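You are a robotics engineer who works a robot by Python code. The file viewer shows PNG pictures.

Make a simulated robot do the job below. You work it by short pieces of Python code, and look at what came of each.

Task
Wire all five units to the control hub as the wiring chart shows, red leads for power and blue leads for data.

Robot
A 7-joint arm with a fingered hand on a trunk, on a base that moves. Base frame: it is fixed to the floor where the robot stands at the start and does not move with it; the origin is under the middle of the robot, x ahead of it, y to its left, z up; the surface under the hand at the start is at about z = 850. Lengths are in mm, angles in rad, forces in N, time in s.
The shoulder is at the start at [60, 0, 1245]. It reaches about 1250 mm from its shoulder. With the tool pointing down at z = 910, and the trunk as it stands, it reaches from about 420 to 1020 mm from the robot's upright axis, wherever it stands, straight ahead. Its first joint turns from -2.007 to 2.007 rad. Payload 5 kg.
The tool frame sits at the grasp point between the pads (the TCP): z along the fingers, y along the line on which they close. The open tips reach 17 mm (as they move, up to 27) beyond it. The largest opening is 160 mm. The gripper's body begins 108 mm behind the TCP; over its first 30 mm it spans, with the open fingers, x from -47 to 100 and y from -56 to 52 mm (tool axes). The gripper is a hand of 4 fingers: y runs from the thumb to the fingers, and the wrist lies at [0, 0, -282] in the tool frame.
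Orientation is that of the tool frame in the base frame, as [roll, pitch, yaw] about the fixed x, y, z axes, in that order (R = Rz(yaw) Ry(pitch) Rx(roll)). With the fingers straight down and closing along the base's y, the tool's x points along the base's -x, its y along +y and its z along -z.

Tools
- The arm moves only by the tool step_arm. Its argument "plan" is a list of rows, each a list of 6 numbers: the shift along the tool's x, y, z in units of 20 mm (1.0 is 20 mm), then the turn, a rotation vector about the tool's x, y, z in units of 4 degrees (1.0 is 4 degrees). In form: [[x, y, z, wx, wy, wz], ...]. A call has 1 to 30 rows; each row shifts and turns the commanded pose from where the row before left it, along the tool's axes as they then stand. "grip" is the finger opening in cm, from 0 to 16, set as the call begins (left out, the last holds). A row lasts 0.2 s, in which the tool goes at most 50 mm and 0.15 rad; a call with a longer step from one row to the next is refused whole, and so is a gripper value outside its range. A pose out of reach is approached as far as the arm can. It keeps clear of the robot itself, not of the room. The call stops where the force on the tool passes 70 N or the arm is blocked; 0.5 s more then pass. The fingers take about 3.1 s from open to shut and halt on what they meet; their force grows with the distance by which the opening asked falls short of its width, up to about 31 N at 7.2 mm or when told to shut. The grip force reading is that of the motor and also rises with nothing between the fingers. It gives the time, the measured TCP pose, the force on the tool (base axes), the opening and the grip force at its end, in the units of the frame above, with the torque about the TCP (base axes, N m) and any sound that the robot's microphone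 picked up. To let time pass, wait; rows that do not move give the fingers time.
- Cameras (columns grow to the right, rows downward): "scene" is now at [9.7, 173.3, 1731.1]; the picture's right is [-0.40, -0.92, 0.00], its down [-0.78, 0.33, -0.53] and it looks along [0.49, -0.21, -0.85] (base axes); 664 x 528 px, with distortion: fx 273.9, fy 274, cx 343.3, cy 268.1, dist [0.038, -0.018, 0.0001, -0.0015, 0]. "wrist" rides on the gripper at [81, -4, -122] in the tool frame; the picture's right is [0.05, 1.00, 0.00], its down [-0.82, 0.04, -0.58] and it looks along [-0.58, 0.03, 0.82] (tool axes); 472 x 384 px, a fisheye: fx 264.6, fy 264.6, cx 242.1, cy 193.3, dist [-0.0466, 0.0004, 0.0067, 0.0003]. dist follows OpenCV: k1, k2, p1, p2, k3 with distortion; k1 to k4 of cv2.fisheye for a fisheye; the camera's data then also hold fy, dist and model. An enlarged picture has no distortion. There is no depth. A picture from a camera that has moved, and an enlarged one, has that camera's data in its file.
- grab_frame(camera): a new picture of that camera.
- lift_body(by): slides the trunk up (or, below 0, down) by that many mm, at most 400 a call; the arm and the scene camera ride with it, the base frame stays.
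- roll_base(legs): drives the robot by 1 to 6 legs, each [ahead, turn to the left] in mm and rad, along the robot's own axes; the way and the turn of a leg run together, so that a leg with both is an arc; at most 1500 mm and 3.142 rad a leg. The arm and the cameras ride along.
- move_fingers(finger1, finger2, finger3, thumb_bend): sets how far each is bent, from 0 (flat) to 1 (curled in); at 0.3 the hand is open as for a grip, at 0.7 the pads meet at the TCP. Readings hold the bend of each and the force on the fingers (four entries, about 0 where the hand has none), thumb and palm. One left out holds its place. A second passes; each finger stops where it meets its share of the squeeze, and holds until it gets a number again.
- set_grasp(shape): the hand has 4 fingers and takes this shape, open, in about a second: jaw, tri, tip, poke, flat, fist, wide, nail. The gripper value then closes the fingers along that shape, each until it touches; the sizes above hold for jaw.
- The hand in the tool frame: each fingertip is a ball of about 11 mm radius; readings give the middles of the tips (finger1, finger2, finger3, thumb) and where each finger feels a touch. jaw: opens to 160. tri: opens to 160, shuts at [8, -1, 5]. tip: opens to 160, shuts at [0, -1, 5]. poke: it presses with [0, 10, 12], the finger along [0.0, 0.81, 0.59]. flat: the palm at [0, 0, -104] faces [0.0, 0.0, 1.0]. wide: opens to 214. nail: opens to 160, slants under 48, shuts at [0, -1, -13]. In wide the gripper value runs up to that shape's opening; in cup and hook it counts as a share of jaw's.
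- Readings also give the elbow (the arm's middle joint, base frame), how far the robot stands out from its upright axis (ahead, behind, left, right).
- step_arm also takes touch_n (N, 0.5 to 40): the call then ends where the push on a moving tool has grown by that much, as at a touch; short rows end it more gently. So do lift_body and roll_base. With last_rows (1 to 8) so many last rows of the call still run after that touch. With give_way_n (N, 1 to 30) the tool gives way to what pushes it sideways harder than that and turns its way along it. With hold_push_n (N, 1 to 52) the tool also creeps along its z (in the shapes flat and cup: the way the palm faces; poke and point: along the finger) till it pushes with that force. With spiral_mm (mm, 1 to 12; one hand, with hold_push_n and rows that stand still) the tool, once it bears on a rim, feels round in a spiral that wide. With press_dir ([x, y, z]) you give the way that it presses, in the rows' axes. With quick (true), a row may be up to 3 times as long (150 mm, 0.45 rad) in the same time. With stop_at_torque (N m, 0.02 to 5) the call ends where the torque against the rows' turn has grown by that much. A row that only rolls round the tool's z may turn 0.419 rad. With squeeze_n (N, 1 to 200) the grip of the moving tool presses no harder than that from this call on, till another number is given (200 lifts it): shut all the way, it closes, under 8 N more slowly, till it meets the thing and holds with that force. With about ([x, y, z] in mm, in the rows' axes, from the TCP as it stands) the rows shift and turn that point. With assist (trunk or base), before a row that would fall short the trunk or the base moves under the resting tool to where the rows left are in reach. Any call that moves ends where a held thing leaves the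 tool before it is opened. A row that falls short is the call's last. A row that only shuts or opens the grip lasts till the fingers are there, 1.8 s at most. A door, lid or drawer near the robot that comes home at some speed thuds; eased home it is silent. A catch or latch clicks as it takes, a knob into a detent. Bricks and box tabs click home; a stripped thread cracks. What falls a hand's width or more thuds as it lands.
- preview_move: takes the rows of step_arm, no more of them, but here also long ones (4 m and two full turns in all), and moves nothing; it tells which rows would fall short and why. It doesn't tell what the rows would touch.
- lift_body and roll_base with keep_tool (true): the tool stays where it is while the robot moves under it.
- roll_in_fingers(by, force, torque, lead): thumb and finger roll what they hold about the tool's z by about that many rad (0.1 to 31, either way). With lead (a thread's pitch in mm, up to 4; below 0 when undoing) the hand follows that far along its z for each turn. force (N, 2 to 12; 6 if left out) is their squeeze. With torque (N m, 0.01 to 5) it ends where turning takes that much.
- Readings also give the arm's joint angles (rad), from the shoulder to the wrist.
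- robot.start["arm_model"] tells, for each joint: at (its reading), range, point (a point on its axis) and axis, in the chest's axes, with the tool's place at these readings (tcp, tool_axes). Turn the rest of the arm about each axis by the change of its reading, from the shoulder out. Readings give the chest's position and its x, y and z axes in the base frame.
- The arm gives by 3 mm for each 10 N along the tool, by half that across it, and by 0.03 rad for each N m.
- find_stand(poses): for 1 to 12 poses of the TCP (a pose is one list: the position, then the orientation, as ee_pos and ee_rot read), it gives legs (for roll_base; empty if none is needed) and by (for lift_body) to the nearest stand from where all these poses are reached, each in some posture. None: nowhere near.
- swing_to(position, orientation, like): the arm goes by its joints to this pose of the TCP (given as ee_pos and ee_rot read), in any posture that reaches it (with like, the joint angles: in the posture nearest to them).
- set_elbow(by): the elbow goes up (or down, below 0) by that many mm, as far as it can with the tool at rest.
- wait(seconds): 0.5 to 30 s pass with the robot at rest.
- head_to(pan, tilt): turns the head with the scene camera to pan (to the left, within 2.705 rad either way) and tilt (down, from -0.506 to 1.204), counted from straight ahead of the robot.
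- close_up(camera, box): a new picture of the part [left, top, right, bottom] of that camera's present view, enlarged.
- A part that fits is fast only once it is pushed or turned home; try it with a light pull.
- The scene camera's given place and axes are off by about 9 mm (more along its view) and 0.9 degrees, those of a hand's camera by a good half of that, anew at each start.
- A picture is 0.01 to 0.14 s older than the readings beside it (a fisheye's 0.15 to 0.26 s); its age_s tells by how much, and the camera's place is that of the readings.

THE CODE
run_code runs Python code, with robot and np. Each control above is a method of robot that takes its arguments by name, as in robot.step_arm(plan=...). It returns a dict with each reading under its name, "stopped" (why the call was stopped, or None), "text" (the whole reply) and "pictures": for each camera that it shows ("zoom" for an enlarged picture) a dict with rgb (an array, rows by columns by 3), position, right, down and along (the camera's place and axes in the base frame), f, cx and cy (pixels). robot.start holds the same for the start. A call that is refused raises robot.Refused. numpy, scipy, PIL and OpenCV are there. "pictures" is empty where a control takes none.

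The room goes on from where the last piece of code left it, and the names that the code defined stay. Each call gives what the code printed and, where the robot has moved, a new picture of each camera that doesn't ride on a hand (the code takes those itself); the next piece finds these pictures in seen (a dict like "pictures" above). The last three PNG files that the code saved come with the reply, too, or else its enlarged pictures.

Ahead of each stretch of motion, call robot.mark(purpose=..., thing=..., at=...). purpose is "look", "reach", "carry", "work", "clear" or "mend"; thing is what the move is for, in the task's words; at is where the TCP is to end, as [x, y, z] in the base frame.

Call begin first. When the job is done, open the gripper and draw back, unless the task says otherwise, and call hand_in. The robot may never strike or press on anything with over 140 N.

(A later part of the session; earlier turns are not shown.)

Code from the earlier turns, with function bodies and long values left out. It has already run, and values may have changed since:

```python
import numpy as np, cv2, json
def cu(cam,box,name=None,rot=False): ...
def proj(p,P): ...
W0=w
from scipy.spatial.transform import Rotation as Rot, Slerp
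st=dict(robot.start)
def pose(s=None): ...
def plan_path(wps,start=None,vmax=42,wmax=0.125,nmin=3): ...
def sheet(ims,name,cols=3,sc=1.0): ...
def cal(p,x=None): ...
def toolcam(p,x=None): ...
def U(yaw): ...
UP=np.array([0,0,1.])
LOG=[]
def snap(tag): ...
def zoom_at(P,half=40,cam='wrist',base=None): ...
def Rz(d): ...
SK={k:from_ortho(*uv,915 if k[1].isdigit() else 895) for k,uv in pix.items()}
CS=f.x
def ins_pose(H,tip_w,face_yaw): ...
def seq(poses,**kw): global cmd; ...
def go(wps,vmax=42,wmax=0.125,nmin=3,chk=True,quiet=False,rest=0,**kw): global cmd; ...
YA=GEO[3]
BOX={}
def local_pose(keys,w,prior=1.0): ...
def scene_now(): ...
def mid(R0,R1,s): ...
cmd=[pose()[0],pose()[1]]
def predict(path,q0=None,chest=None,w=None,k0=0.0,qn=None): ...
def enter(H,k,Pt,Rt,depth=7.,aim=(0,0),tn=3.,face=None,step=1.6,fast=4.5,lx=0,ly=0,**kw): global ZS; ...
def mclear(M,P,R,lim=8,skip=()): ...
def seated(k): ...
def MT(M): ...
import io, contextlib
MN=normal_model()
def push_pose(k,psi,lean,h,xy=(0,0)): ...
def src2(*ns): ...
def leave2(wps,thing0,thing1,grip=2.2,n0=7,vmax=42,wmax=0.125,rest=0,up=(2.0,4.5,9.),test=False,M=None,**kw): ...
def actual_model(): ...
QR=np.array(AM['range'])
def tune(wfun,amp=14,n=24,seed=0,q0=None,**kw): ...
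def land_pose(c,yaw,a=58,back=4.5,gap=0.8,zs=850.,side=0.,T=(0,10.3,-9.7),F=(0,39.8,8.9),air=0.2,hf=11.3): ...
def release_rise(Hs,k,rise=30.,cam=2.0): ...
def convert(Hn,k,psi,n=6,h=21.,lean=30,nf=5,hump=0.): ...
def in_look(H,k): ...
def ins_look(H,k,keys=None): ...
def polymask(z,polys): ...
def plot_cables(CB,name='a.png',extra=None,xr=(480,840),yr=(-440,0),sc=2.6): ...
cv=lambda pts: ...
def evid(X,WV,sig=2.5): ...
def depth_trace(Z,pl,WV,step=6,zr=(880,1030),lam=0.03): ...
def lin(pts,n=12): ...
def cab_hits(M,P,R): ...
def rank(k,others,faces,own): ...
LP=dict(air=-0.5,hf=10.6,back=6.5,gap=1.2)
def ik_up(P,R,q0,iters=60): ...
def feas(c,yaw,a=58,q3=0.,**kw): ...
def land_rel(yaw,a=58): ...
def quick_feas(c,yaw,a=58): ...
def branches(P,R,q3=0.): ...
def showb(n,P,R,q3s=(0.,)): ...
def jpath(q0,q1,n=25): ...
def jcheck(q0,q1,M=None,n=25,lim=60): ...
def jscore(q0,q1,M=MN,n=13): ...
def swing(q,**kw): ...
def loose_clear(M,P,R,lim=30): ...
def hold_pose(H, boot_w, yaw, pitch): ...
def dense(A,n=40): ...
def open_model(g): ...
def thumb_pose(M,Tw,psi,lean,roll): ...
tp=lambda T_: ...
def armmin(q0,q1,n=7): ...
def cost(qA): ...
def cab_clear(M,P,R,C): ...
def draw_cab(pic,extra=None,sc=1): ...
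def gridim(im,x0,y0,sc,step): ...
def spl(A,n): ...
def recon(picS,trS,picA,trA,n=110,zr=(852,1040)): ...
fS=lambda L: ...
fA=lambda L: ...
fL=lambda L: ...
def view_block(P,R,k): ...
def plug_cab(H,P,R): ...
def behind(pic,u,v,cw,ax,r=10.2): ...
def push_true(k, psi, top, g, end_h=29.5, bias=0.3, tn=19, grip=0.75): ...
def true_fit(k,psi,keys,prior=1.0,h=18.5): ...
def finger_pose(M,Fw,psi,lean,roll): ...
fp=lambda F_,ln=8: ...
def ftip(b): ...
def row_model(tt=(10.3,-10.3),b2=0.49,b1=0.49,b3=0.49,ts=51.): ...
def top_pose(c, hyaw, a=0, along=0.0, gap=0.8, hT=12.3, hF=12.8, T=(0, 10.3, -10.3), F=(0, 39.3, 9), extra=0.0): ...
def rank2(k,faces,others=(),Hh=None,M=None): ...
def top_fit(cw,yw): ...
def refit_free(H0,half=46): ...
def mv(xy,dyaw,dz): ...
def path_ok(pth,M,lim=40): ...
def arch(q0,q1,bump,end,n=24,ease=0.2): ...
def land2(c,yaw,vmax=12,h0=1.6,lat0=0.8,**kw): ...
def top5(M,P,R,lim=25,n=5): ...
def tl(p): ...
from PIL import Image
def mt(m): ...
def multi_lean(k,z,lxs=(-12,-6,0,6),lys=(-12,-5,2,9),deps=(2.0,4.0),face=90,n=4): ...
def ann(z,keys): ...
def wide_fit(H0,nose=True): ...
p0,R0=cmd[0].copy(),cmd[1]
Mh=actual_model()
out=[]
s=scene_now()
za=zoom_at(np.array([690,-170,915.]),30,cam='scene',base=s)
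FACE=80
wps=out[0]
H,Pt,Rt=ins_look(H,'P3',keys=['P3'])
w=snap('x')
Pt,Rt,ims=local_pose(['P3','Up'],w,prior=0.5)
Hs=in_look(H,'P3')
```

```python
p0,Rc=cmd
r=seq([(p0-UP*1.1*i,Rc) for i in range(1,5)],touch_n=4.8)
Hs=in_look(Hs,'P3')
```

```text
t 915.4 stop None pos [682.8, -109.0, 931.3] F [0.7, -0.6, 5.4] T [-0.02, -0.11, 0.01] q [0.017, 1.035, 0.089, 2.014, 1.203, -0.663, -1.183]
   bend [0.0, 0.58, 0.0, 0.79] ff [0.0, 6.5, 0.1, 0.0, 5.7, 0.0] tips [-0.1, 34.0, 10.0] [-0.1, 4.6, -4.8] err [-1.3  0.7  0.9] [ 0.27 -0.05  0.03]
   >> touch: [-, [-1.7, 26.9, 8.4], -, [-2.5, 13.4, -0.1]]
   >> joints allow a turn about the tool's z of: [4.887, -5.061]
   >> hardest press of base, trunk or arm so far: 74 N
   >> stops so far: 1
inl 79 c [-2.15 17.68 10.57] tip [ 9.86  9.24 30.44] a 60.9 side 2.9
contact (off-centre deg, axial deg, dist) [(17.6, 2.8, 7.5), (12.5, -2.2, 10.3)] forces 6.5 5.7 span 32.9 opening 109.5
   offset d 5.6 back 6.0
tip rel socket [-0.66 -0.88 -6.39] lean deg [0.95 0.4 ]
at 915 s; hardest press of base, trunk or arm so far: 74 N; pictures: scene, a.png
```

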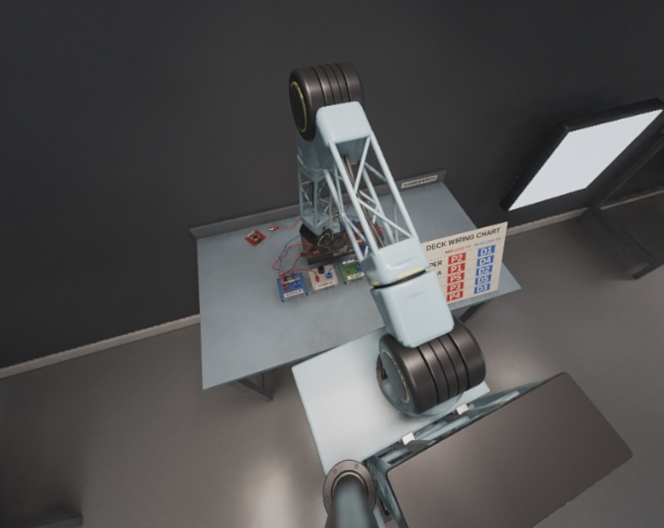

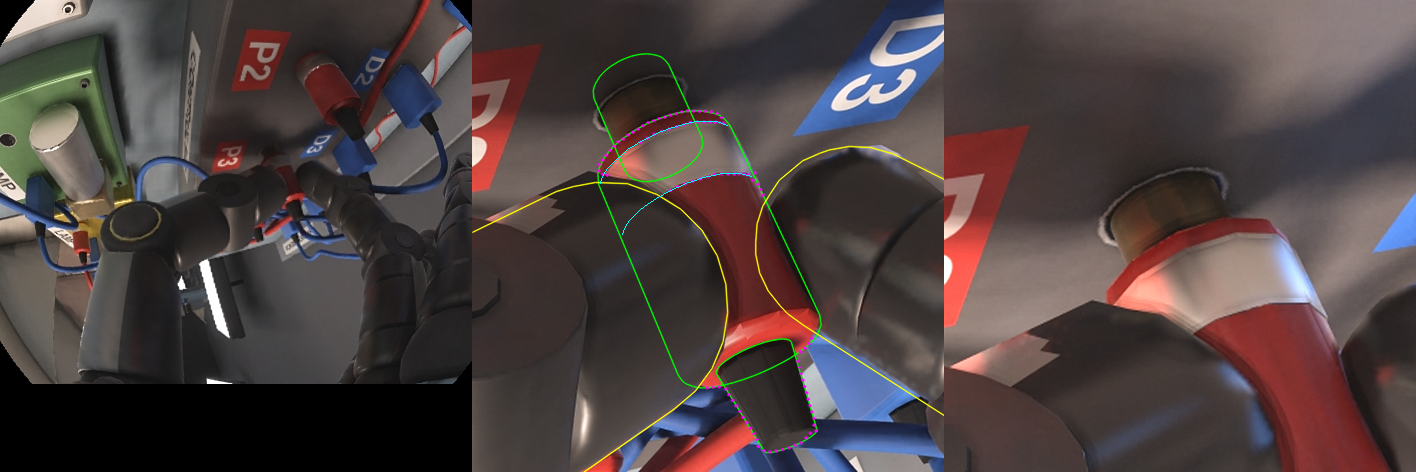

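```python
robot.mark(purpose='clear',thing='red lead, plug standing in hub socket P3',at=(pose()[0]+30*UP).round().tolist())
P0,R0=release_rise(Hs,'P3',cam=4.5)
w=snap('x'); P,R=pose(); uu,vv=proj(toolcam(W0),R.T@(SK['P3']+20*UP-P))[0]; z=cu('wrist',[int(uu-42),int(vv-42),int(uu+42),int(vv+42)])
Hn=multi_lean('P3',z,lxs=(-6,0,6),lys=(-6,0,6),deps=(4.5,),face=FACE)
ax=R@Hn['R'][:,0]; top=P+R@(Hn['c']-14*Hn['R'][:,0]); mouth=top+ax*(SK['P3'][2]-top[2])/ax[2]; print('top',top-SK['P3'],'mouth',mouth-SK['P3'])
Hn['top']=top; Hn['top2']=top-(mouth-SK['P3']); sheet([w,Hn['im']],'a.png',2)
```

```text
t 916.4 stop None pos [682.9, -110.3, 930.0] F [-0.31, 0.2, 1.62] T [0.02, -0.05, 0.04] q [0.019, 1.037, 0.089, 2.014, 1.203, -0.66, -1.185]
   bend [0.0, 0.52, 0.0, 0.79] ff [0.0, 0.0, 0.0, 0.0, 0.2, 0.1] tips [0.0, 46.5, 9.8] [-0.1, 4.6, -4.8] err [-1.2 -0.6 -0.4] [0.45 0.02 0.2 ]
   >> hardest press of base, trunk or arm so far: 74 N
   >> stops so far: 1
t 917.7 stop None pos [681.4, -103.2, 960.1] F [0.6, 0.4, 0.6] T [0.0, 0.02, -0.02] q [0.007, 0.974, 0.089, 2.046, 1.253, -0.648, -1.23]
   bend [0.0, 0.51, 0.0, 0.79] ff [0.0, 0.0, 0.1, 0.1, 0.0, 0.0] tips [0.4, 48.5, 7.0] [0.1, 3.4, -5.1] err [-0.54  1.54 -0.3 ] [0.35 0.14 0.09]
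   >> joints allow a turn about the tool's z of: [4.887, -5.061]
   >> hardest press of base, trunk or arm so far: 74 N
   >> stops so far: 1
93 (6, -6, 4.5) c [ 7.9 11.5 37. ] tip-SK [ 0.3  0.2 -5.9] lean [3.2 0. ]
90 (-6, 0, 4.5) c [ 7.7 11.5 37.5] tip-SK [ 0.4 -0.1 -6.3] lean [ 3.6 -0.4]
90 (6, 6, 4.5) c [ 7.8 11.5 37.4] tip-SK [ 0.4 -0.1 -6.2] lean [ 3.4 -0.3]
89 (6, 0, 4.5) c [ 7.8 11.5 37.5] tip-SK [ 0.4 -0.1 -6.2] lean [ 3.5 -0.4]
top [ 2.52  0.17 32.7 ] mouth [0.68 0.17 0.  ]
at 918 s; hardest press of base, trunk or arm so far: 74 N; pictures: scene, a.png
```

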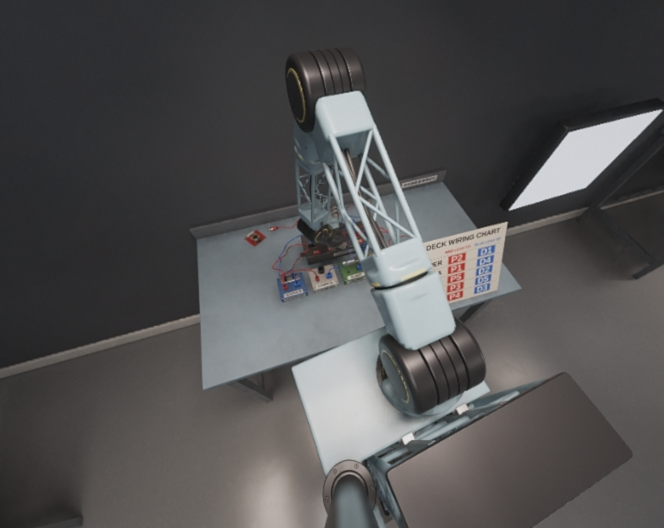

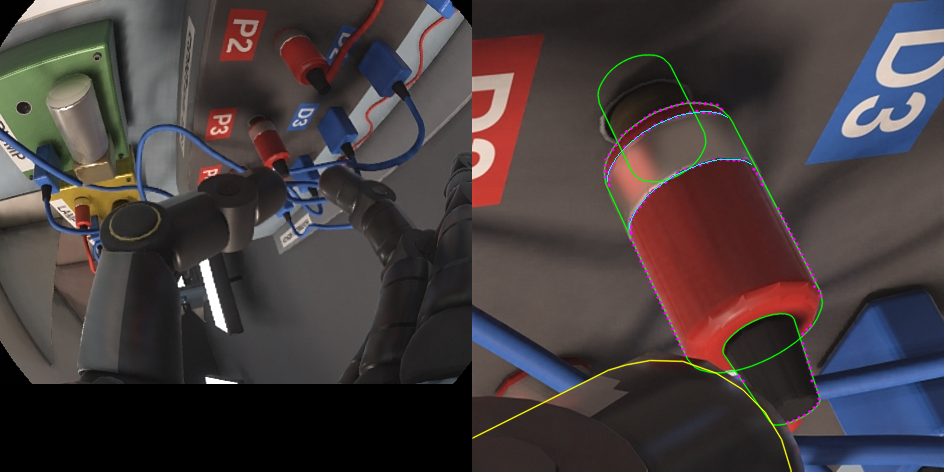

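```python
for psi in (80,90,100):
    for lean in (20,30):
        Pp,Rp=push_pose('P3',psi,lean,31)
        with contextlib.redirect_stdout(io.StringIO()) as f: 
            pth=convert(Hn,'P3',psi,lean=lean,n=6); pth=pth+[(Pp,Rp)]; qs=predict(pth)
        print(psi,lean,len(pth),'q',qs[-1].round(2),'dq %.2f'%np.abs(np.diff(qs,axis=0)).max(),mclear(MT(MN),Pp,Rp,lim=25),cab_hits(MN,Pp,Rp))
```

```text
80 20 7 q [ 0.27  1.05  0.32  1.74  2.07 -0.73 -2.12] dq 0.18 {'f2/hub': 15.8, 'thumb/hub': 14.2, 'f2/plugD3': 19.3, 'f2/bootD3': 15.3} {'f2': -3}
80 30 7 q [ 0.15  1.08  0.25  1.7   2.04 -0.85 -2.03] dq 0.18 {'f2/hub': 16.1, 'thumb/hub': 14.2, 'f2/plugD3': 18.3, 'f2/bootD3': 14.8} {'f2': 3}
90 20 7 q [ 0.25  1.03  0.29  1.79  1.99 -0.66 -2.2 ] dq 0.20 {'f2/hub': 15.8, 'thumb/hub': 14.2, 'f2/plugD3': 20.2, 'f2/bootD3': 17.8} {}
90 30 7 q [ 0.12  1.05  0.21  1.77  1.92 -0.76 -2.06] dq 0.17 {'f2/hub': 16.1, 'thumb/hub': 14.2, 'f2/plugD3': 19.6, 'f1/bootD2': 17.3, 'f2/bootD3': 18.4} {}
100 20 7 q [ 0.22  1.    0.25  1.84  1.9  -0.58 -2.26] dq 0.21 {'f2/hub': 15.8, 'thumb/hub': 14.2, 'f1/plugD2': 24.5, 'f2/plugD3': 21.9, 'f1/bootD2': 17.2, 'f2/bootD3': 21.2} {}
100 30 7 q [ 0.08  1.03  0.16  1.84  1.79 -0.67 -2.07] dq 0.16 {'f2/hub': 16.1, 'thumb/hub': 14.2, 'f1/plugD2': 18.0, 'f2/plugD3': 22.0, 'f1/bootD2': 10.7, 'f2/bootD3': 22.6} {}
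at 918 s; hardest press of base, trunk or arm so far: 74 N; pictures: none, as the robot has not moved
```

```python
PSI=90; LEAN=30
pth=convert(Hn,'P3',PSI,lean=LEAN,n=6,h=21); qs=path_ok(pth,MN,lim=20)
robot.mark(purpose='reach',thing='red lead, plug in hub socket P3, to push it home',at=pth[-1][0].round().tolist())
r=seq(pth+[pth[-1]]*2,grip=2.0)
top,g,Hq=true_fit('P3',PSI,['Up']); print(st['bend'],st['fingertips'])
```

```text
6 rows, turn per row 0.06
arm axis distances {} end q [ 0.13  1.02  0.22  1.78  1.95 -0.78 -2.09] elbow [ 505.  -49. 1622.]
  max dq 0.17 max step 6 mm 0.06 rad {}
t 919.7 stop None pos [706.5, -112.9, 969.6] F [-0.12, 0.4, 0.37] T [0.02, 0.01, 0.0] q [0.117, 1.011, 0.206, 1.782, 1.967, -0.766, -2.107]
   bend [0.02, 0.65, 0.02, 0.65] ff [0.0, 0.0, 0.1, 0.0, 0.0, 0.1] tips [-0.5, 20.0, 7.5] [0.4, -22.2, 3.6] err [-0.13 -0.11  0.39] [0.21 0.18 0.2 ]
   >> joints allow a turn about the tool's z of: [5.76, -0.873]
   >> hardest press of base, trunk or arm so far: 74 N
   >> stops so far: 1
Up [-0.01 -0.53  0.  ] 0.16 60 2.5 True
true-read [-2.4  2.  -0.4] inl 111 top [ 1.  -2.2 30.7] mouth [-0.9 -1.2] lean [ 3.4 -1.8] tips [ 1.1  0.8 53.1]
[0.02, 0.65, 0.02, 0.65] [[30.4, 124.0, -14.0], [-0.5, 20.0, 7.5], [-30.3, 124.0, -14.6], [0.4, -22.2, 3.6]]
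at 920 s; hardest press of base, trunk or arm so far: 74 N; pictures: scene, a.png
```

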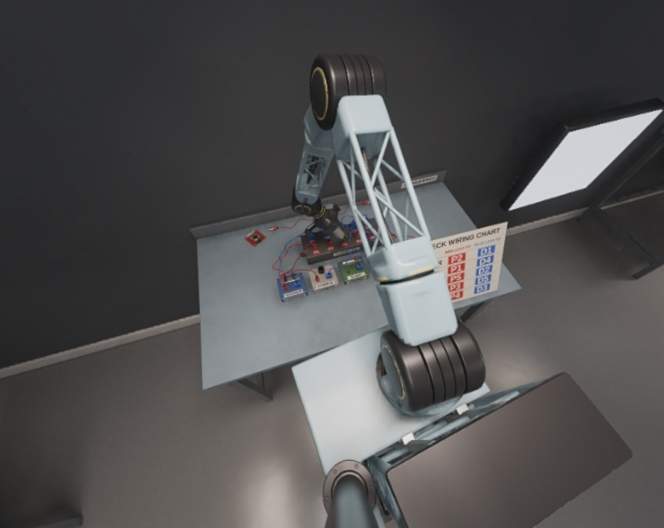

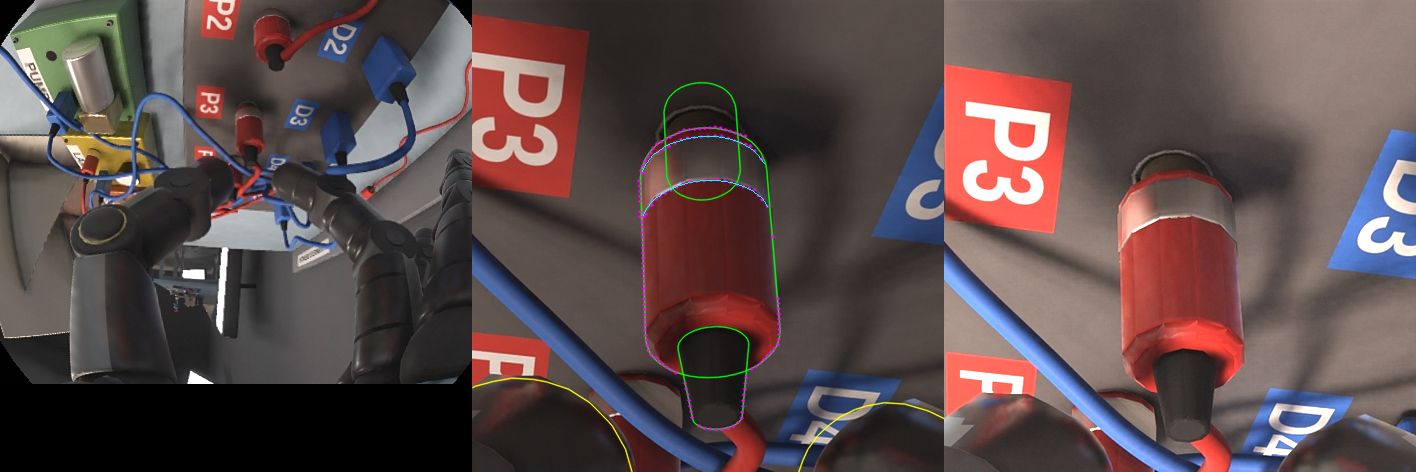

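```python
d=np.array([1.2,-0.6,41.3])-g; p0,Rc=cmd; print(d)
r=seq([(p0+d*[1,1,0.4],Rc),(p0+d*[1,1,0.8],Rc),(p0+d,Rc),(p0+d,Rc)])
top,g,Hq=true_fit('P3',PSI,['Up']); print(st['finger forces'])
```

```text
[  0.05  -1.41 -11.85]
t 920.5 stop None pos [705.4, -113.8, 957.7] F [0.4, -0.1, 0.1] T [-0.02, -0.01, -0.04] q [0.115, 1.031, 0.201, 1.773, 1.953, -0.757, -2.093]
   bend [0.01, 0.65, 0.02, 0.65] ff [0.0, 0.0, 0.1, 0.0, 0.0, 0.0] tips [-0.5, 20.0, 7.5] [0.4, -22.2, 3.6] err [-1.28  0.41  0.34] [0.21 0.18 0.2 ]
   >> joints allow a turn about the tool's z of: [5.585, -0.873]
   >> hardest press of base, trunk or arm so far: 74 N
   >> stops so far: 1
Up [ 1.48 -0.26  0.  ] 0.22 60 2.5 True
true-read [-1.3  1.3  0.5] inl 108 top [ 1.  -1.7 31.1] mouth [-0.8 -0.7] lean [ 3.3 -1.8] tips [ 1.2 -0.9 42.1]
[0.0, 0.0, 0.1, 0.0, 0.0, 0.0]
at 921 s; hardest press of base, trunk or arm so far: 74 N; pictures: scene, a.png
```

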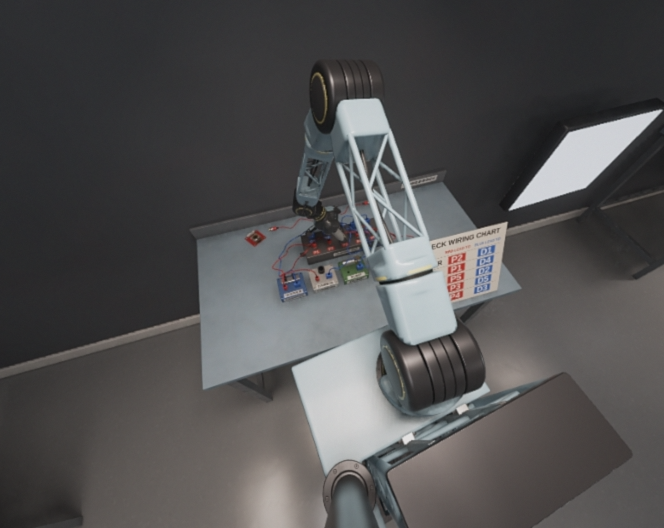

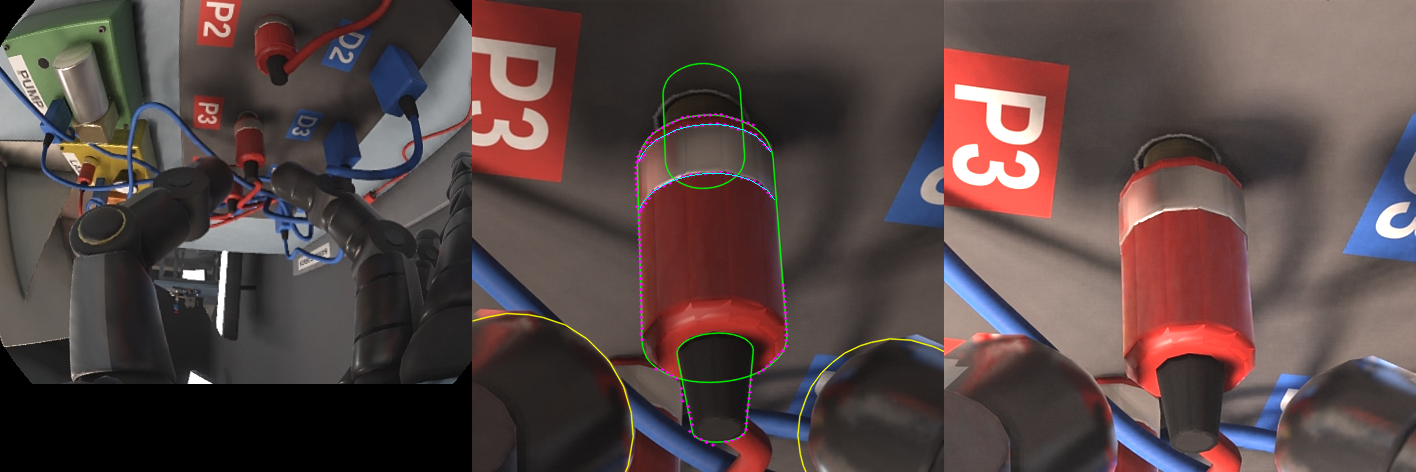

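```python
p0,Rc=cmd
robot.mark(purpose='work',thing='red lead, push the plug home in hub socket P3',at=(p0-13*UP).round().tolist())
dl=np.array([-1.2,0.5,0])
r=seq([(p0+dl*0.3,Rc)]*3+[(p0+dl*min(1,0.3+0.2*i)-UP*1.7*i,Rc) for i in range(1,9)],grip=0.0,squeeze_n=13,touch_n=23)
top,g,Hq=true_fit('P3',PSI,['Up'],h=14)
```

```text
t 923.7 stop None pos [705.8, -113.8, 950.0] F [0.3, -0.4, 15.9] T [-0.03, -0.03, 0.03] q [0.11, 1.045, 0.195, 1.768, 1.941, -0.754, -2.075]
   bend [0.27, 0.7, 0.23, 0.69] ff [0.1, 12.9, 0.0, 0.1, 13.4, 0.0] tips [-0.3, 9.7, 6.2] [0.0, -14.0, 4.2] err [ 0.32 -0.09  6.24] [-0.02 -0.18  0.06]
   >> touch: [-, [2.8, 3.2, 7.4], -, [1.2, -5.5, 5.6]]
   >> joints allow a turn about the tool's z of: [5.585, -0.873]
   >> heard: snap
   >> hardest press of base, trunk or arm so far: 74 N
   >> stops so far: 1
Up [ 1.6  -0.46  0.  ] 0.19 60 2.5 True
true-read [-1.   2.4  2. ] inl 73 top [ 1.6 -0.5 26.6] mouth [ 0.4 -0.4] lean [ 2.6 -0.2] tips [ 0.8  0.4 36.3]
at 924 s; hardest press of base, trunk or arm so far: 74 N; pictures: scene, a.png
```

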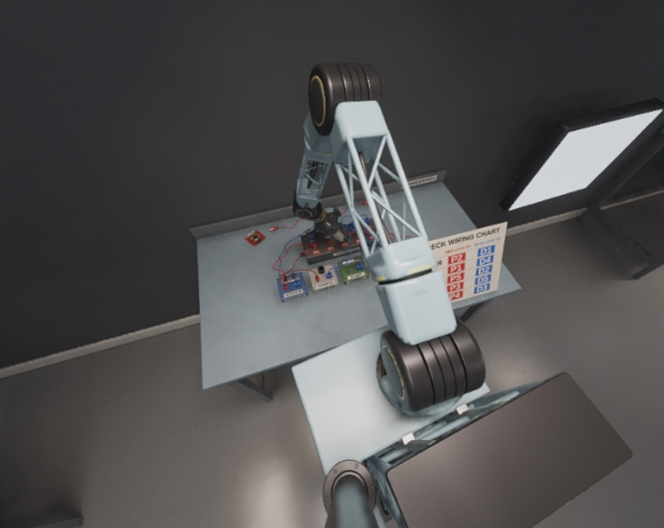

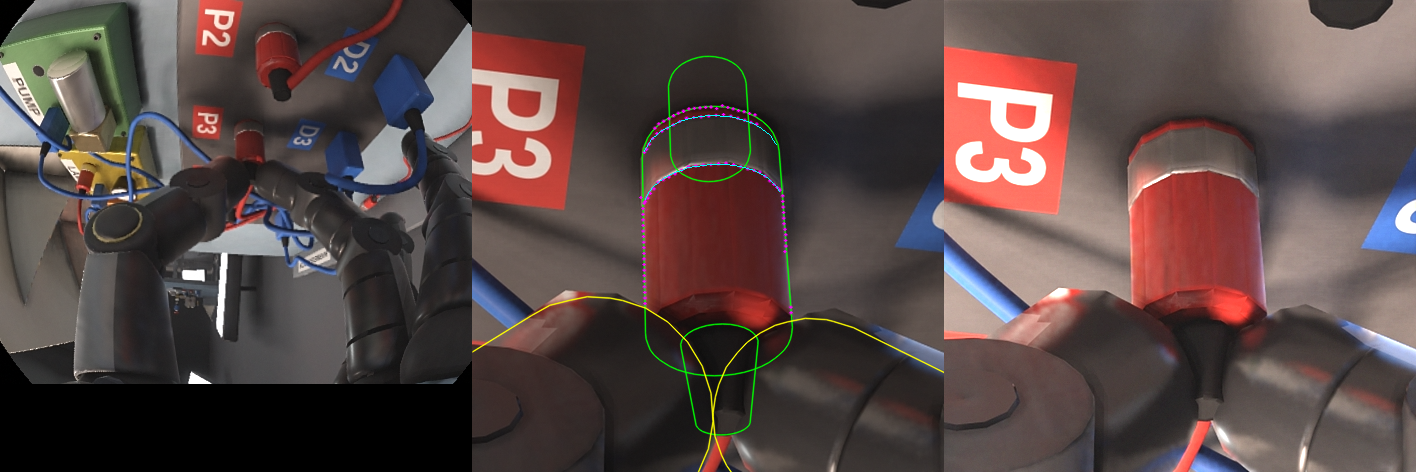

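```python
seated('P3'); wP3=snap('p3'); S901=cal(za,CS)
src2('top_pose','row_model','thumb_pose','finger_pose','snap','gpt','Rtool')
p0,R0=cmd[0].copy(),cmd[1]
for h in (75,90):
  for ln in (10,20):
    Pp,Rp=push_pose('P5',90,ln,h); print(h,ln,cab_hits(MN,Pp,Rp),mclear(MT(MN),Pp,Rp,lim=40))
Pp,Rp=push_pose('P5',90,15,85)
wps=[(p0+np.array([0,2,58.]),R0),(Pp+np.array([0,55,18.]),mid(R0,Rp,0.6)),(Pp,Rp)]
path,qs=leave2(wps,'','',test=True); print([cab_hits(MN,*p_) for p_ in path])
```

```text
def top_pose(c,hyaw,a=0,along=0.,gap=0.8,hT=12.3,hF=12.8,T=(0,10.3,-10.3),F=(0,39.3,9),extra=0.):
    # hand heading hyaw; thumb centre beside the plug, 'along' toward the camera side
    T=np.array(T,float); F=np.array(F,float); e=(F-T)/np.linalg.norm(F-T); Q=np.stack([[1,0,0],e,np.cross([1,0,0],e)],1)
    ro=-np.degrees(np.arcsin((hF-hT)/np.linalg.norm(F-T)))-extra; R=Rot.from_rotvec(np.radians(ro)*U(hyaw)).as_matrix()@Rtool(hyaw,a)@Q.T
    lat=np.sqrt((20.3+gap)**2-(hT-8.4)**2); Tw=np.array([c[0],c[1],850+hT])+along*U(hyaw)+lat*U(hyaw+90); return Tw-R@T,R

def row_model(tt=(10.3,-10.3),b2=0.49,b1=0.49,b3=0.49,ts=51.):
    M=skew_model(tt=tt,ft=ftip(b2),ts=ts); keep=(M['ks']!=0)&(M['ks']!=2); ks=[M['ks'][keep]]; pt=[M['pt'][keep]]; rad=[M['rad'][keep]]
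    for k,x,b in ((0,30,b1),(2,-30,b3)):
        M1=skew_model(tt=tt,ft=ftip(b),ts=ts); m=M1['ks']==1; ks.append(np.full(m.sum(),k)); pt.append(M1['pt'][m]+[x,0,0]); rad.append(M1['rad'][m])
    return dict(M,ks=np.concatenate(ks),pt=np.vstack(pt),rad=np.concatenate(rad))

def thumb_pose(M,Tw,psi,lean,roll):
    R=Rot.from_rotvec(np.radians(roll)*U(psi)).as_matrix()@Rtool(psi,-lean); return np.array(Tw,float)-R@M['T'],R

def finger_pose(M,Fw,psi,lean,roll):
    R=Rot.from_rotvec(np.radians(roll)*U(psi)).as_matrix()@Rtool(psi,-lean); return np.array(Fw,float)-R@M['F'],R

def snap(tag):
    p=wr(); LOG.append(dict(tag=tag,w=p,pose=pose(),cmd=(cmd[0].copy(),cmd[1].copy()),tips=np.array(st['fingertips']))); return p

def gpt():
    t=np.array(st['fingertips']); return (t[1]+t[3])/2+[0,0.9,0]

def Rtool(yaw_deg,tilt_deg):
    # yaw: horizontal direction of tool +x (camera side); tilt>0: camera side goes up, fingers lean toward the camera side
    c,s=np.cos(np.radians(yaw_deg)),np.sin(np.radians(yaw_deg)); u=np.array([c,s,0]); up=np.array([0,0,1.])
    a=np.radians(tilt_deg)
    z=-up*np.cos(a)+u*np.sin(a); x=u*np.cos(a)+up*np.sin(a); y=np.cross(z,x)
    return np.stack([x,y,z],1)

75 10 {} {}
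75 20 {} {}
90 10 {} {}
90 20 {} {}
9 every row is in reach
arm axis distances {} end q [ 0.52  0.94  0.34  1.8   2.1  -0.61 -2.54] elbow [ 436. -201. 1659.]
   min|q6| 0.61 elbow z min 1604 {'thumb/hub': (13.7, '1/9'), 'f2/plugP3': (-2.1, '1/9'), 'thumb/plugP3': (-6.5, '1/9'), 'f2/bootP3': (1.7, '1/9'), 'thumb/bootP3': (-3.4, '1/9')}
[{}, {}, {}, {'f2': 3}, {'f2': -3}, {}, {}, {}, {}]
at 924 s; hardest press of base, trunk or arm so far: 74 N; pictures: scene
```

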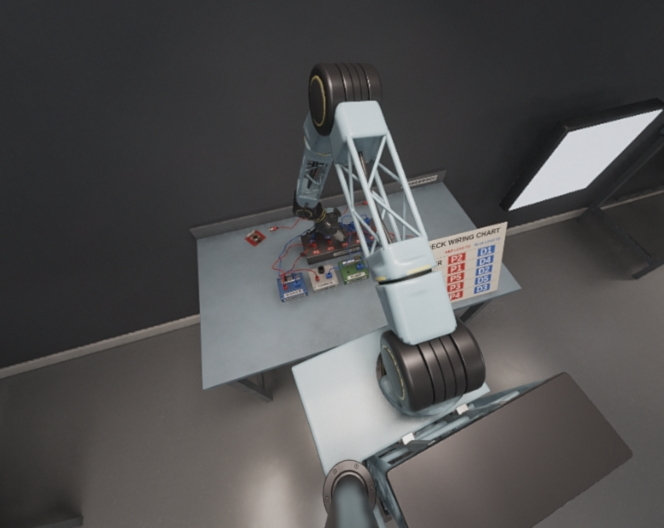

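```python
cR=np.array([913.6,-337.6,858.4]); yR=-95.4
Pg,Rg=top_pose(cR,yR+180,along=3); showb('R3r',Pg,Rg); print(mclear(MT(row_model(b2=0.52,b1=0.52,b3=0.52)),Pg,Rg,lim=12))
Pe,Re=top_pose([708,-592,858.4],yR+180+46,along=3); showb('set',Pe,Re)
Pl_,Rl_=land_pose(np.array([708,-592,858.4]),-72,**dict(LP,side=2,back=6,air=-0.2)); showb('skew',Pl_,Rl_)
print(QR)
pth=path+plan_path([(Pg+np.array([-60,20,150.]),Rg),(Pg,Rg)],start=path[-1]); qs=predict(pth); print(qs[-1].round(2))
pth2=plan_path([(Pe,Re)],start=(Pg,Rg)); print(predict(pth2,q0=qs[-1])[-1].round(2))
for L in LOG[-75:]:
    print(L['tag'],L['pose'][0].round(0).tolist(),end=' | ')
```

```text
R3r        [ 0.44  1.34  0.    1.34  2.05  0.22 -2.35] [-1.09 -0.22  0.79] 208 wdrum/wall
{'palm/hub': 11.7, 'f1/backboard': 4.0, 'f2/backboard': 3.6, 'f3/backboard': 3.1, 'f1/table': 5.7, 'f2/table': 5.7, 'f3/table': 5.7, 'thumb/table': -1.0}
set        [ 0.95  1.57  0.    0.74  0.72  1.03 -2.1 ] [-2.43 -1.03  1.04] 119 fore/chart
skew       [ 0.45  1.59  0.    0.94 -1.48  1.02 -2.54] [ 1.67 -1.02  0.6 ] 152 wdrum/wall
[[-1.95  1.95]
 [-0.31  2.71]
 [-2.57  2.57]
 [ 0.03  2.57]
 [-2.86  2.86]
 [-2.01  2.01]
 [-3.    3.  ]]
[ 0.41  1.34 -0.04  1.34  2.03  0.24 -2.3 ]
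[ 0.84  1.58 -0.3   0.74  1.05  1.12 -2.18]
lifted [730.0, -393.0, 865.0] | over P4 [668.0, -178.0, 1063.0] | ins P4 [674.0, -184.0, 946.0] | ins P4 [674.0, -184.0, 946.0] | in P4 [673.0, -186.0, 928.0] | in P4 [673.0, -185.0, 926.0] | x [670.0, -181.0, 956.0] | x [700.0, -181.0, 972.0] | pushed P4 [696.0, -179.0, 946.0] | sq [695.0, -180.0, 946.0] | pushed P4 [696.0, -181.0, 944.0] | tf [694.0, -179.0, 961.0] | tf [698.0, -180.0, 957.0] | tf [698.0, -180.0, 957.0] | tf [696.0, -179.0, 958.0] | pushed P4 [696.0, -179.0, 958.0] | pushed P4 [697.0, -178.0, 956.0] | tf [694.0, -177.0, 954.0] | tf [694.0, -167.0, 940.0] | tf [694.0, -155.0, 931.0] | swept [698.0, -195.0, 932.0] | tf [696.0, -182.0, 961.0] | pushed P4 [696.0, -182.0, 952.0] | hover R4r [820.0, -483.0, 897.0] | landed [852.0, -485.0, 851.0] | landed [855.0, -485.0, 853.0] | top [856.0, -485.0, 853.0] | top lifted [853.0, -486.0, 856.0] | top carried [692.0, -604.0, 859.0] | laid [688.0, -607.0, 909.0] | hover R4r2 [746.0, -585.0, 887.0] | landed [734.0, -587.0, 859.0] | closed [733.0, -585.0, 860.0] | lifted [733.0, -586.0, 862.0] | re-hover [745.0, -582.0, 883.0] | re-hover [745.0, -582.0, 883.0] | re-hover [766.0, -584.0, 892.0] | landed [755.0, -587.0, 856.0] | closed [754.0, -588.0, 859.0] | lifted [755.0, -587.0, 866.0] | drag [763.0, -775.0, 1104.0] | ins Lp [504.0, -184.0, 925.0] | ins Lp [521.0, -208.0, 916.0] | in Lp [517.0, -207.0, 905.0] | lp [517.0, -207.0, 905.0] | x [520.0, -204.0, 906.0] | x [520.0, -204.0, 905.0] | x [520.0, -204.0, 905.0] | x [520.0, -204.0, 905.0] | x [520.0, -204.0, 905.0] | x [518.0, -204.0, 906.0] | x [520.0, -202.0, 905.0] | x [522.0, -200.0, 906.0] | x [522.0, -200.0, 905.0] | x [521.0, -202.0, 907.0] | x [518.0, -199.0, 938.0] | x [518.0, -199.0, 938.0] | tf [541.0, -208.0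, 946.0] | tf [541.0, -209.0, 934.0] | tf [541.0, -205.0, 928.0] | x [541.0, -205.0, 928.0] | hover [780.0, -403.0, 887.0] | landed [787.0, -402.0, 856.0] | grip [788.0, -404.0, 858.0] | lifted [789.0, -402.0, 863.0] | g [789.0, -403.0, 863.0] | ins P3 [684.0, -108.0, 952.0] | x [684.0, -108.0, 952.0] | in P3 [684.0, -110.0, 935.0] | in P3 [683.0, -109.0, 931.0] | x [681.0, -103.0, 960.0] | tf [706.0, -113.0, 970.0] | tf [705.0, -114.0, 958.0] | tf [706.0, -114.0, 950.0] | p3 [706.0, -114.0, 950.0] |
at 924 s; hardest press of base, trunk or arm so far: 74 N; pictures: none, as the robot has not moved
```

```python
Pp,Rp=push_pose('P5',90,15,85)
wps=[(p0+np.array([0,4,64.]),R0),(Pp+np.array([0,55,26.]),mid(R0,Rp,0.6)),(Pp,Rp)]
path=[(p0+UP*u_,R0) for u_ in (2.0,4.5,9.)]; path=path+plan_path(wps,start=path[-1],vmax=30,wmax=0.1); print(len(path),[cab_hits(MN,*p_) for p_ in path])
r=leave2(wps,'red lead, plug seated in hub socket P3','cables lying across hub socket P5',n0=6,vmax=30,wmax=0.1,rest=1)
wA=snap('over P5'); s=scene_now(); zs5=zoom_at(SK['P5']+5*UP,16,cam='scene',base=s); zw5=zoom_at(SK['P5']+5*UP,70,base=cal(wA))
def br(z,g=0.75): return np.clip((np.asarray(z['rgb']).astype(float)/255)**g*290,0,255).astype(np.uint8)
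sheet([wA,br(zw5),zs5],'a.png',3)
```

```text
12 [{}, {}, {}, {}, {}, {'f2': 0}, {}, {}, {}, {}, {}, {}]
t 925.5 stop None pos [703.5, -116.4, 1007.4] F [1.5, 0.1, -0.5] T [0.0, 0.03, -0.01] q [0.155, 0.941, 0.237, 1.819, 1.995, -0.784, -2.159]
   bend [0.02, 0.64, 0.02, 0.64] ff [0.0, 0.0, 0.0, 0.0, 0.0, 0.0] tips [-0.6, 22.0, 6.7] [0.1, -23.9, 4.0] err [-0.23  2.28  1.41] [-0.09  0.08  0.25]
   >> joints allow a turn about the tool's z of: [5.76, -0.873]
   >> hardest press of base, trunk or arm so far: 74 N
   >> stops so far: 1
t 927.2 stop None pos [690.2, -243.1, 1000.3] F [0.6, 0.0, -0.6] T [0.02, 0.03, -0.01] q [0.515, 0.932, 0.328, 1.803, 2.108, -0.607, -2.55]
   bend [0.02, 0.64, 0.02, 0.64] ff [0.0, 0.0, 0.0, 0.0, 0.0, 0.0] tips [-0.6, 22.0, 6.7] [0.2, -23.0, 3.8] err [ 0.77  1.39 -0.53] [-0.24  0.2   0.13]
   >> joints allow a turn about the tool's z of: [6.109, -0.524]
   >> hardest press of base, trunk or arm so far: 74 N
   >> stops so far: 1
at 927 s; hardest press of base, trunk or arm so far: 74 N; pictures: scene, a.png
```

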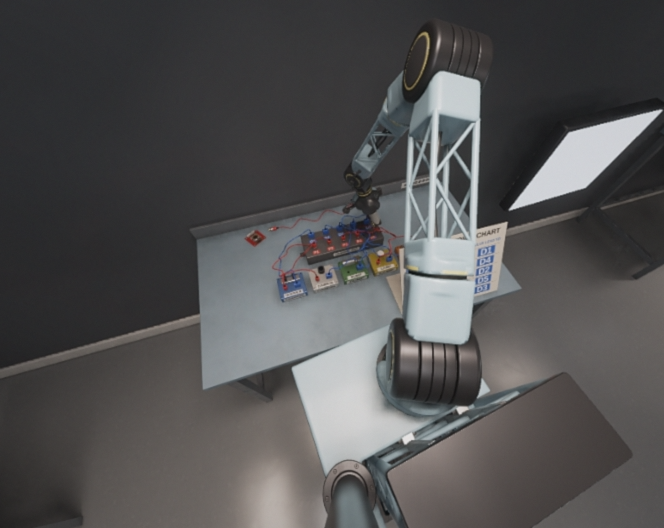

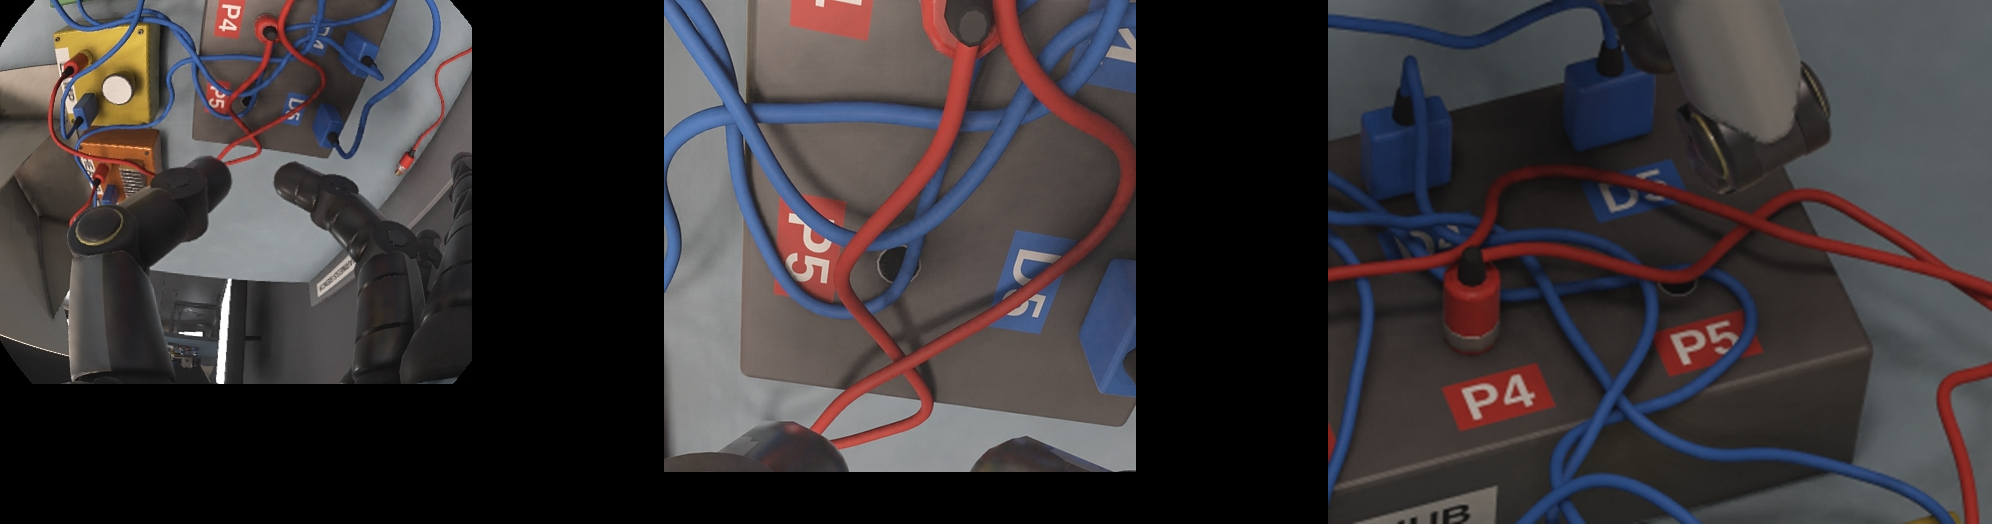

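```python
zw5=zoom_at(SK['P5']+np.array([0,10,10.]),78,base=cal(wA)); zs5=zoom_at(SK['P5']+np.array([0,5,10.]),17,cam='scene',base=s)
def gridim(z,sc=2,g=0.75,step=50):
    im=cv2.resize(br(z,g),None,fx=sc,fy=sc,interpolation=cv2.INTER_CUBIC)
    for x in range(0,im.shape[1],step*2):
        cv2.putText(im,str(x),(x+2,12),0,0.4,(255,255,0),1)
        for y in range(0,im.shape[0],step*2): cv2.drawMarker(im,(x,y),(255,255,0),0,6,1)
    for y in range(0,im.shape[0],step*2): cv2.putText(im,str(y),(2,y+12),0,0.4,(255,255,0),1)
    return im
Image.fromarray(gridim(zw5)).save('a.png'); Image.fromarray(gridim(zs5)).save('b.png')
print(proj(cal(zw5),SK['P5'])*2,proj(cal(zs5,CS),SK['P5'])*2,cal(zw5)['position'])
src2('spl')
```

```text
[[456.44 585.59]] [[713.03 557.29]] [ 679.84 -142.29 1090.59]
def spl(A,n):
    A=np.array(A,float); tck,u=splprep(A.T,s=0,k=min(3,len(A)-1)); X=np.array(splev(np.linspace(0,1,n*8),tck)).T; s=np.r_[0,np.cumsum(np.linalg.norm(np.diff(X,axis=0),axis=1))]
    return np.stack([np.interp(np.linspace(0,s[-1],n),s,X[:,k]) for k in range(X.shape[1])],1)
at 927 s; hardest press of base, trunk or arm so far: 74 N; pictures: a.png, b.png
```

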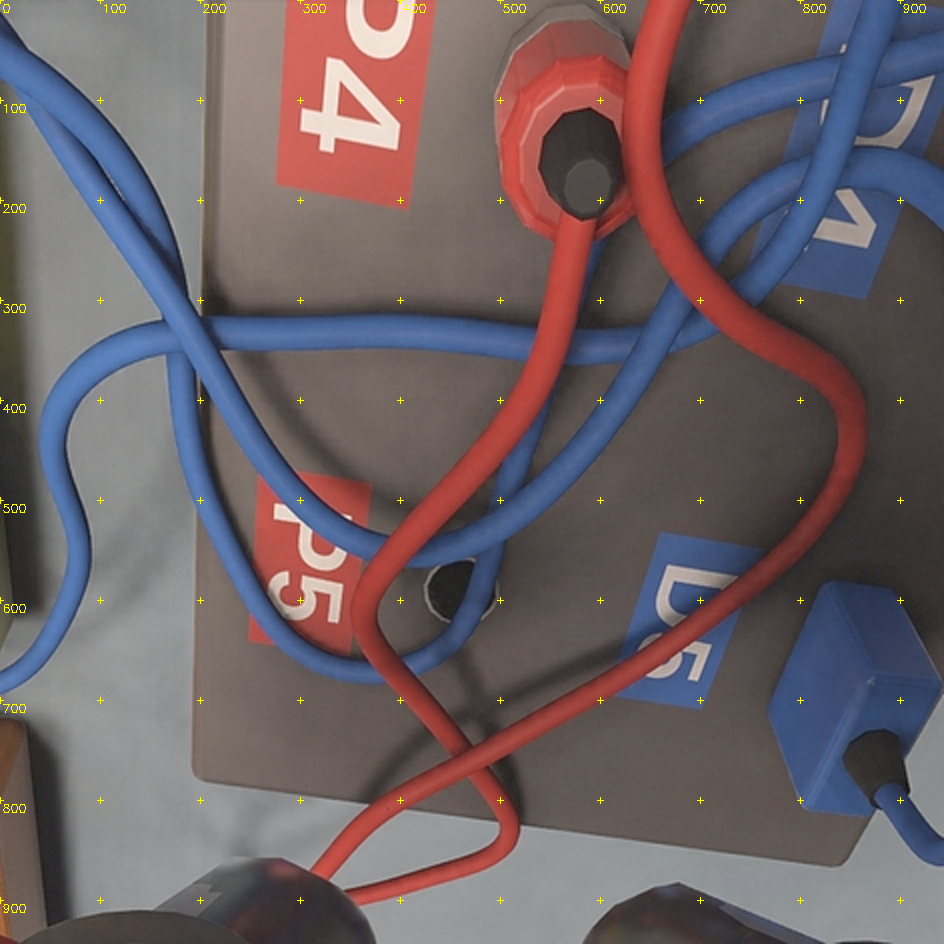

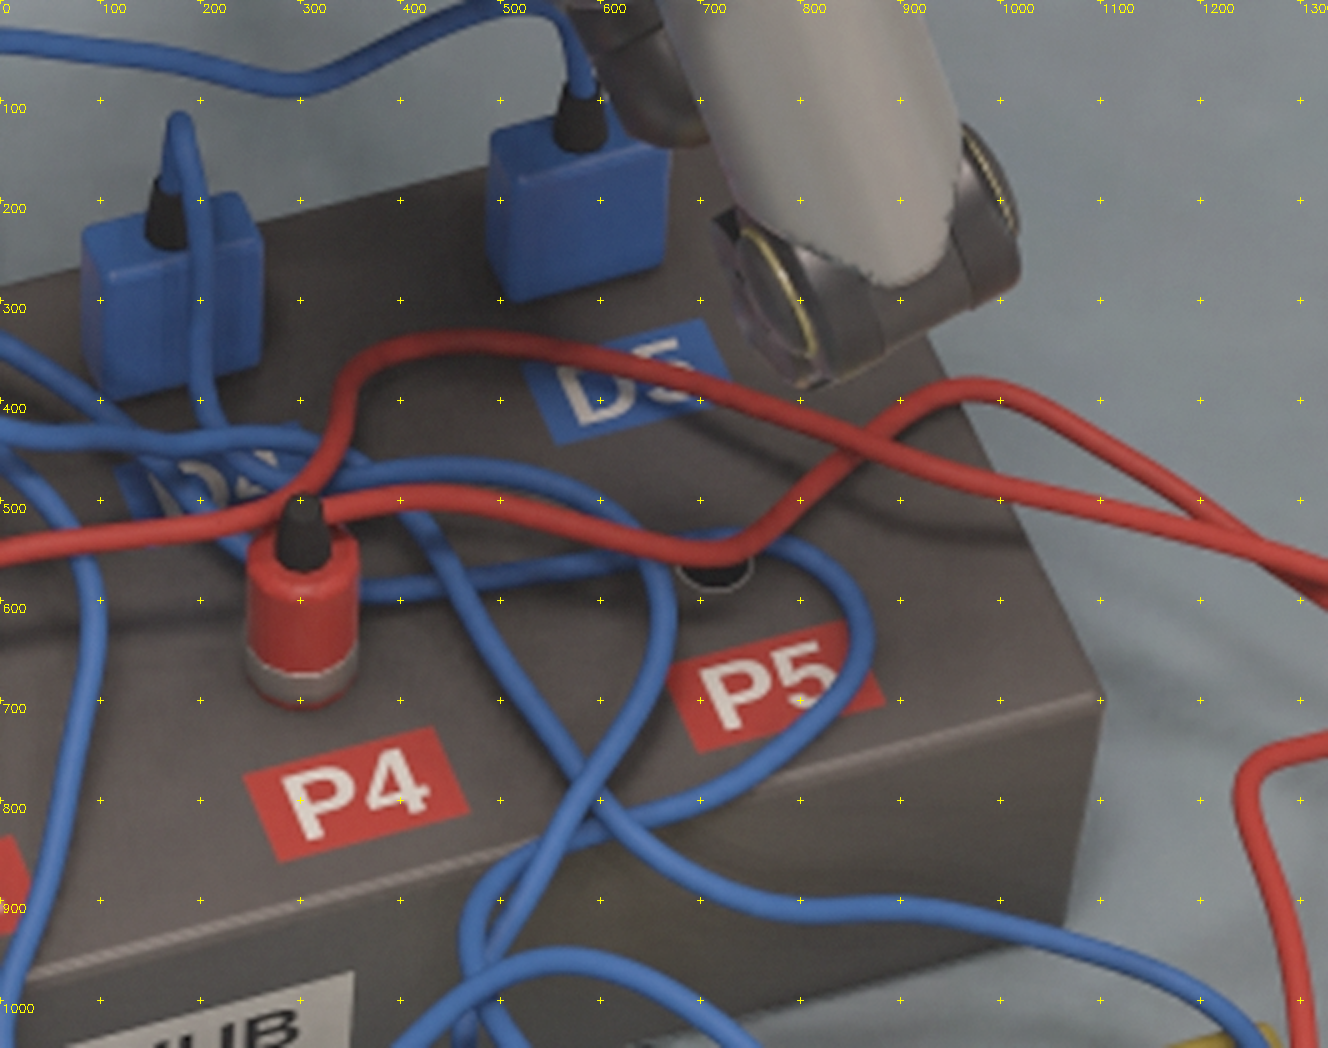

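```python
qW=cal(zw5); qS=cal(zs5,CS)
oW=np.array([460.5,591.5])/2-proj(qW,SK['P5'])[0]; oS=np.array([715,566])/2-proj(qS,SK['P5'])[0]
TR={'RH':([(330,510),(400,497),(450,497),(520,512),(600,537),(680,552),(730,552),(780,512),(850,457),(920,405),(970,388),(1030,405),(1120,462),(1220,520)],
          [(572,225),(555,310),(530,390),(485,455),(425,510),(380,565),(365,610),(385,660),(430,715),(480,775),(510,825),(495,855),(440,878),(360,898)]),
    'RL':([(0,550),(120,535),(240,520),(300,487),(335,440),(355,380),(410,345),(490,340),(580,357),(700,385),(820,428),(940,470),(1080,503),(1220,535),(1320,565)],
          [(668,0),(648,70),(643,150),(662,240),(720,310),(800,355),(848,405),(848,470),(805,540),(720,610),(620,675),(490,752),(385,815),(320,875)]),
    'B2':([(365,590),(440,583),(520,572),(600,562),(690,545),(750,540),(810,558),(850,600),(862,650),(835,705),(770,765),(690,805),(610,828),(530,860),(480,910),(470,960)],
          [(590,250),(562,350),(530,430),(505,500),(488,560),(472,610),(440,652),(380,672),(315,655),(260,605),(212,520),(185,430),(178,340),(170,270),(135,190),(70,110),(0,50)]),
    'B4':([(205,400),(230,450),(290,480),(360,482),(450,468),(530,478),(600,508),(650,560),(662,625),(640,700),(595,780),(540,870),(495,950)],
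          [(940,210),(880,168),(810,168),(745,210),(690,290),(640,370),(580,455),(510,520),(440,552),(370,545),(300,495),(245,420),(190,325),(120,210),(50,110)]),
    'B3':([(0,435),(140,440),(280,435),(340,460),(410,515),(450,575),(500,670),(560,750),(620,825),(700,882),(800,908),(920,908),(1050,935)],
          [(875,0),(850,100),(815,205),(765,280),(700,330),(630,347),(530,343),(400,330),(260,330),(160,335),(90,365),(52,430),(65,500),(78,570),(50,645),(0,680)])}
C5={}
for k,(ts,tw) in TR.items():
    C,e=recon(qS,np.array(ts)/2-oS,qW,np.array(tw)/2-oW,n=60,zr=(895,965)); C5[k]=C; rel=(C-SK['P5'])@Rz(YA)
    i=np.argmin(np.linalg.norm(rel[:,:2],axis=1)); print(k,'err %.1f'%e,'closest',rel[i].round(0)); print('   ',[tuple(int(v) for v in p.round()) for p in rel[::4]])
im=np.full((700,700,3),60,np.uint8); cols={'RH':(255,60,60),'RL':(255,150,150),'B2':(80,140,255),'B4':(0,255,255),'B3':(160,160,255)}
px=lambda r:(int(350-r[1]*4),int(350-r[0]*4))
for k,C in C5.items():
    rel=(C-SK['P5'])@Rz(YA)
    for a_,b_ in zip(rel[:-1],rel[1:]): cv2.line(im,px(a_),px(b_),cols[k],4)
    for p_ in rel[::5]: cv2.putText(im,str(int(p_[2])),px(p_),0,0.45,(255,255,255),1)
cv2.circle(im,(350,350),20,(0,255,0),1); cv2.circle(im,(350,350),34,(0,255,0),1); cv2.circle(im,px((SK['P4']-SK['P5'])@Rz(YA)),34,(255,0,0),1)
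hc=(BOX['hub'][0]-SK['P5'])@Rz(YA); cv2.rectangle(im,px(hc+[64,178,0]),px(hc-[64,178,0]),(200,200,200),1); d5=(SK['D5']-SK['P5'])@Rz(YA); cv2.rectangle(im,px(d5+[7,13,0]),px(d5-[7,13,0]),(80,140,255),1)
Image.fromarray(im).save('a.png')
```

```text
RH err 0.8 closest [-8. -5. 20.]
    [(0, 63, 37), (0, 53, 36), (-1, 42, 33), (-5, 34, 31), (-11, 26, 30), (-15, 17, 28), (-15, 6, 23), (-8, -5, 20), (1, -17, 15), (10, -30, 9), (17, -42, 5), (13, -51, 7), (10, -60, 0), (5, -68, -6), (1, -77, -14)]
RL err 2.3 closest [ 11. -13.  19.]
    [(10, 111, 35), (8, 96, 35), (4, 83, 35), (6, 68, 35), (26, 52, 24), (49, 34, 8), (48, 18, 5), (38, 7, 8), (23, -3, 16), (11, -13, 19), (0, -23, 20), (-10, -34, 20), (-16, -47, 17), (-20, -62, 11), (-28, -74, 11)]
B2 err 1.2 closest [ 2. -0.  4.]
    [(8, 54, 6), (7, 42, 4), (5, 31, 4), (4, 20, 4), (3, 8, 4), (1, -3, 4), (-6, -12, 6), (-15, -17, 1), (-27, -12, 1), (-36, -1, 2), (-41, 11, 2), (-43, 22, 3), (-44, 34, 4), (-47, 46, 6), (-57, 59, 12)]
B4 err 1.2 closest [-8. 16. 21.]
    [(45, 67, 13), (28, 67, 19), (20, 61, 20), (17, 52, 20), (13, 44, 24), (8, 35, 27), (3, 27, 26), (-4, 21, 25), (-11, 16, 21), (-21, 18, 19), (-29, 23, 16), (-36, 30, 13), (-43, 37, 11), (-48, 44, 8), (-56, 52, 7)]
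B3 err 1.7 closest [ 10.  33. -16.]
    [(31, 104, 34), (25, 93, 34), (24, 80, 33), (27, 65, 25), (25, 52, 16), (19, 43, 8), (14, 37, -6), (2, 34, -11), (-24, 36, 4), (-42, 35, 9), (-53, 30, 7), (-61, 20, 3), (-63, 7, -3), (-63, -7, -9), (-64, -21, -14)]
at 927 s; hardest press of base, trunk or arm so far: 74 N; pictures: a.png
```

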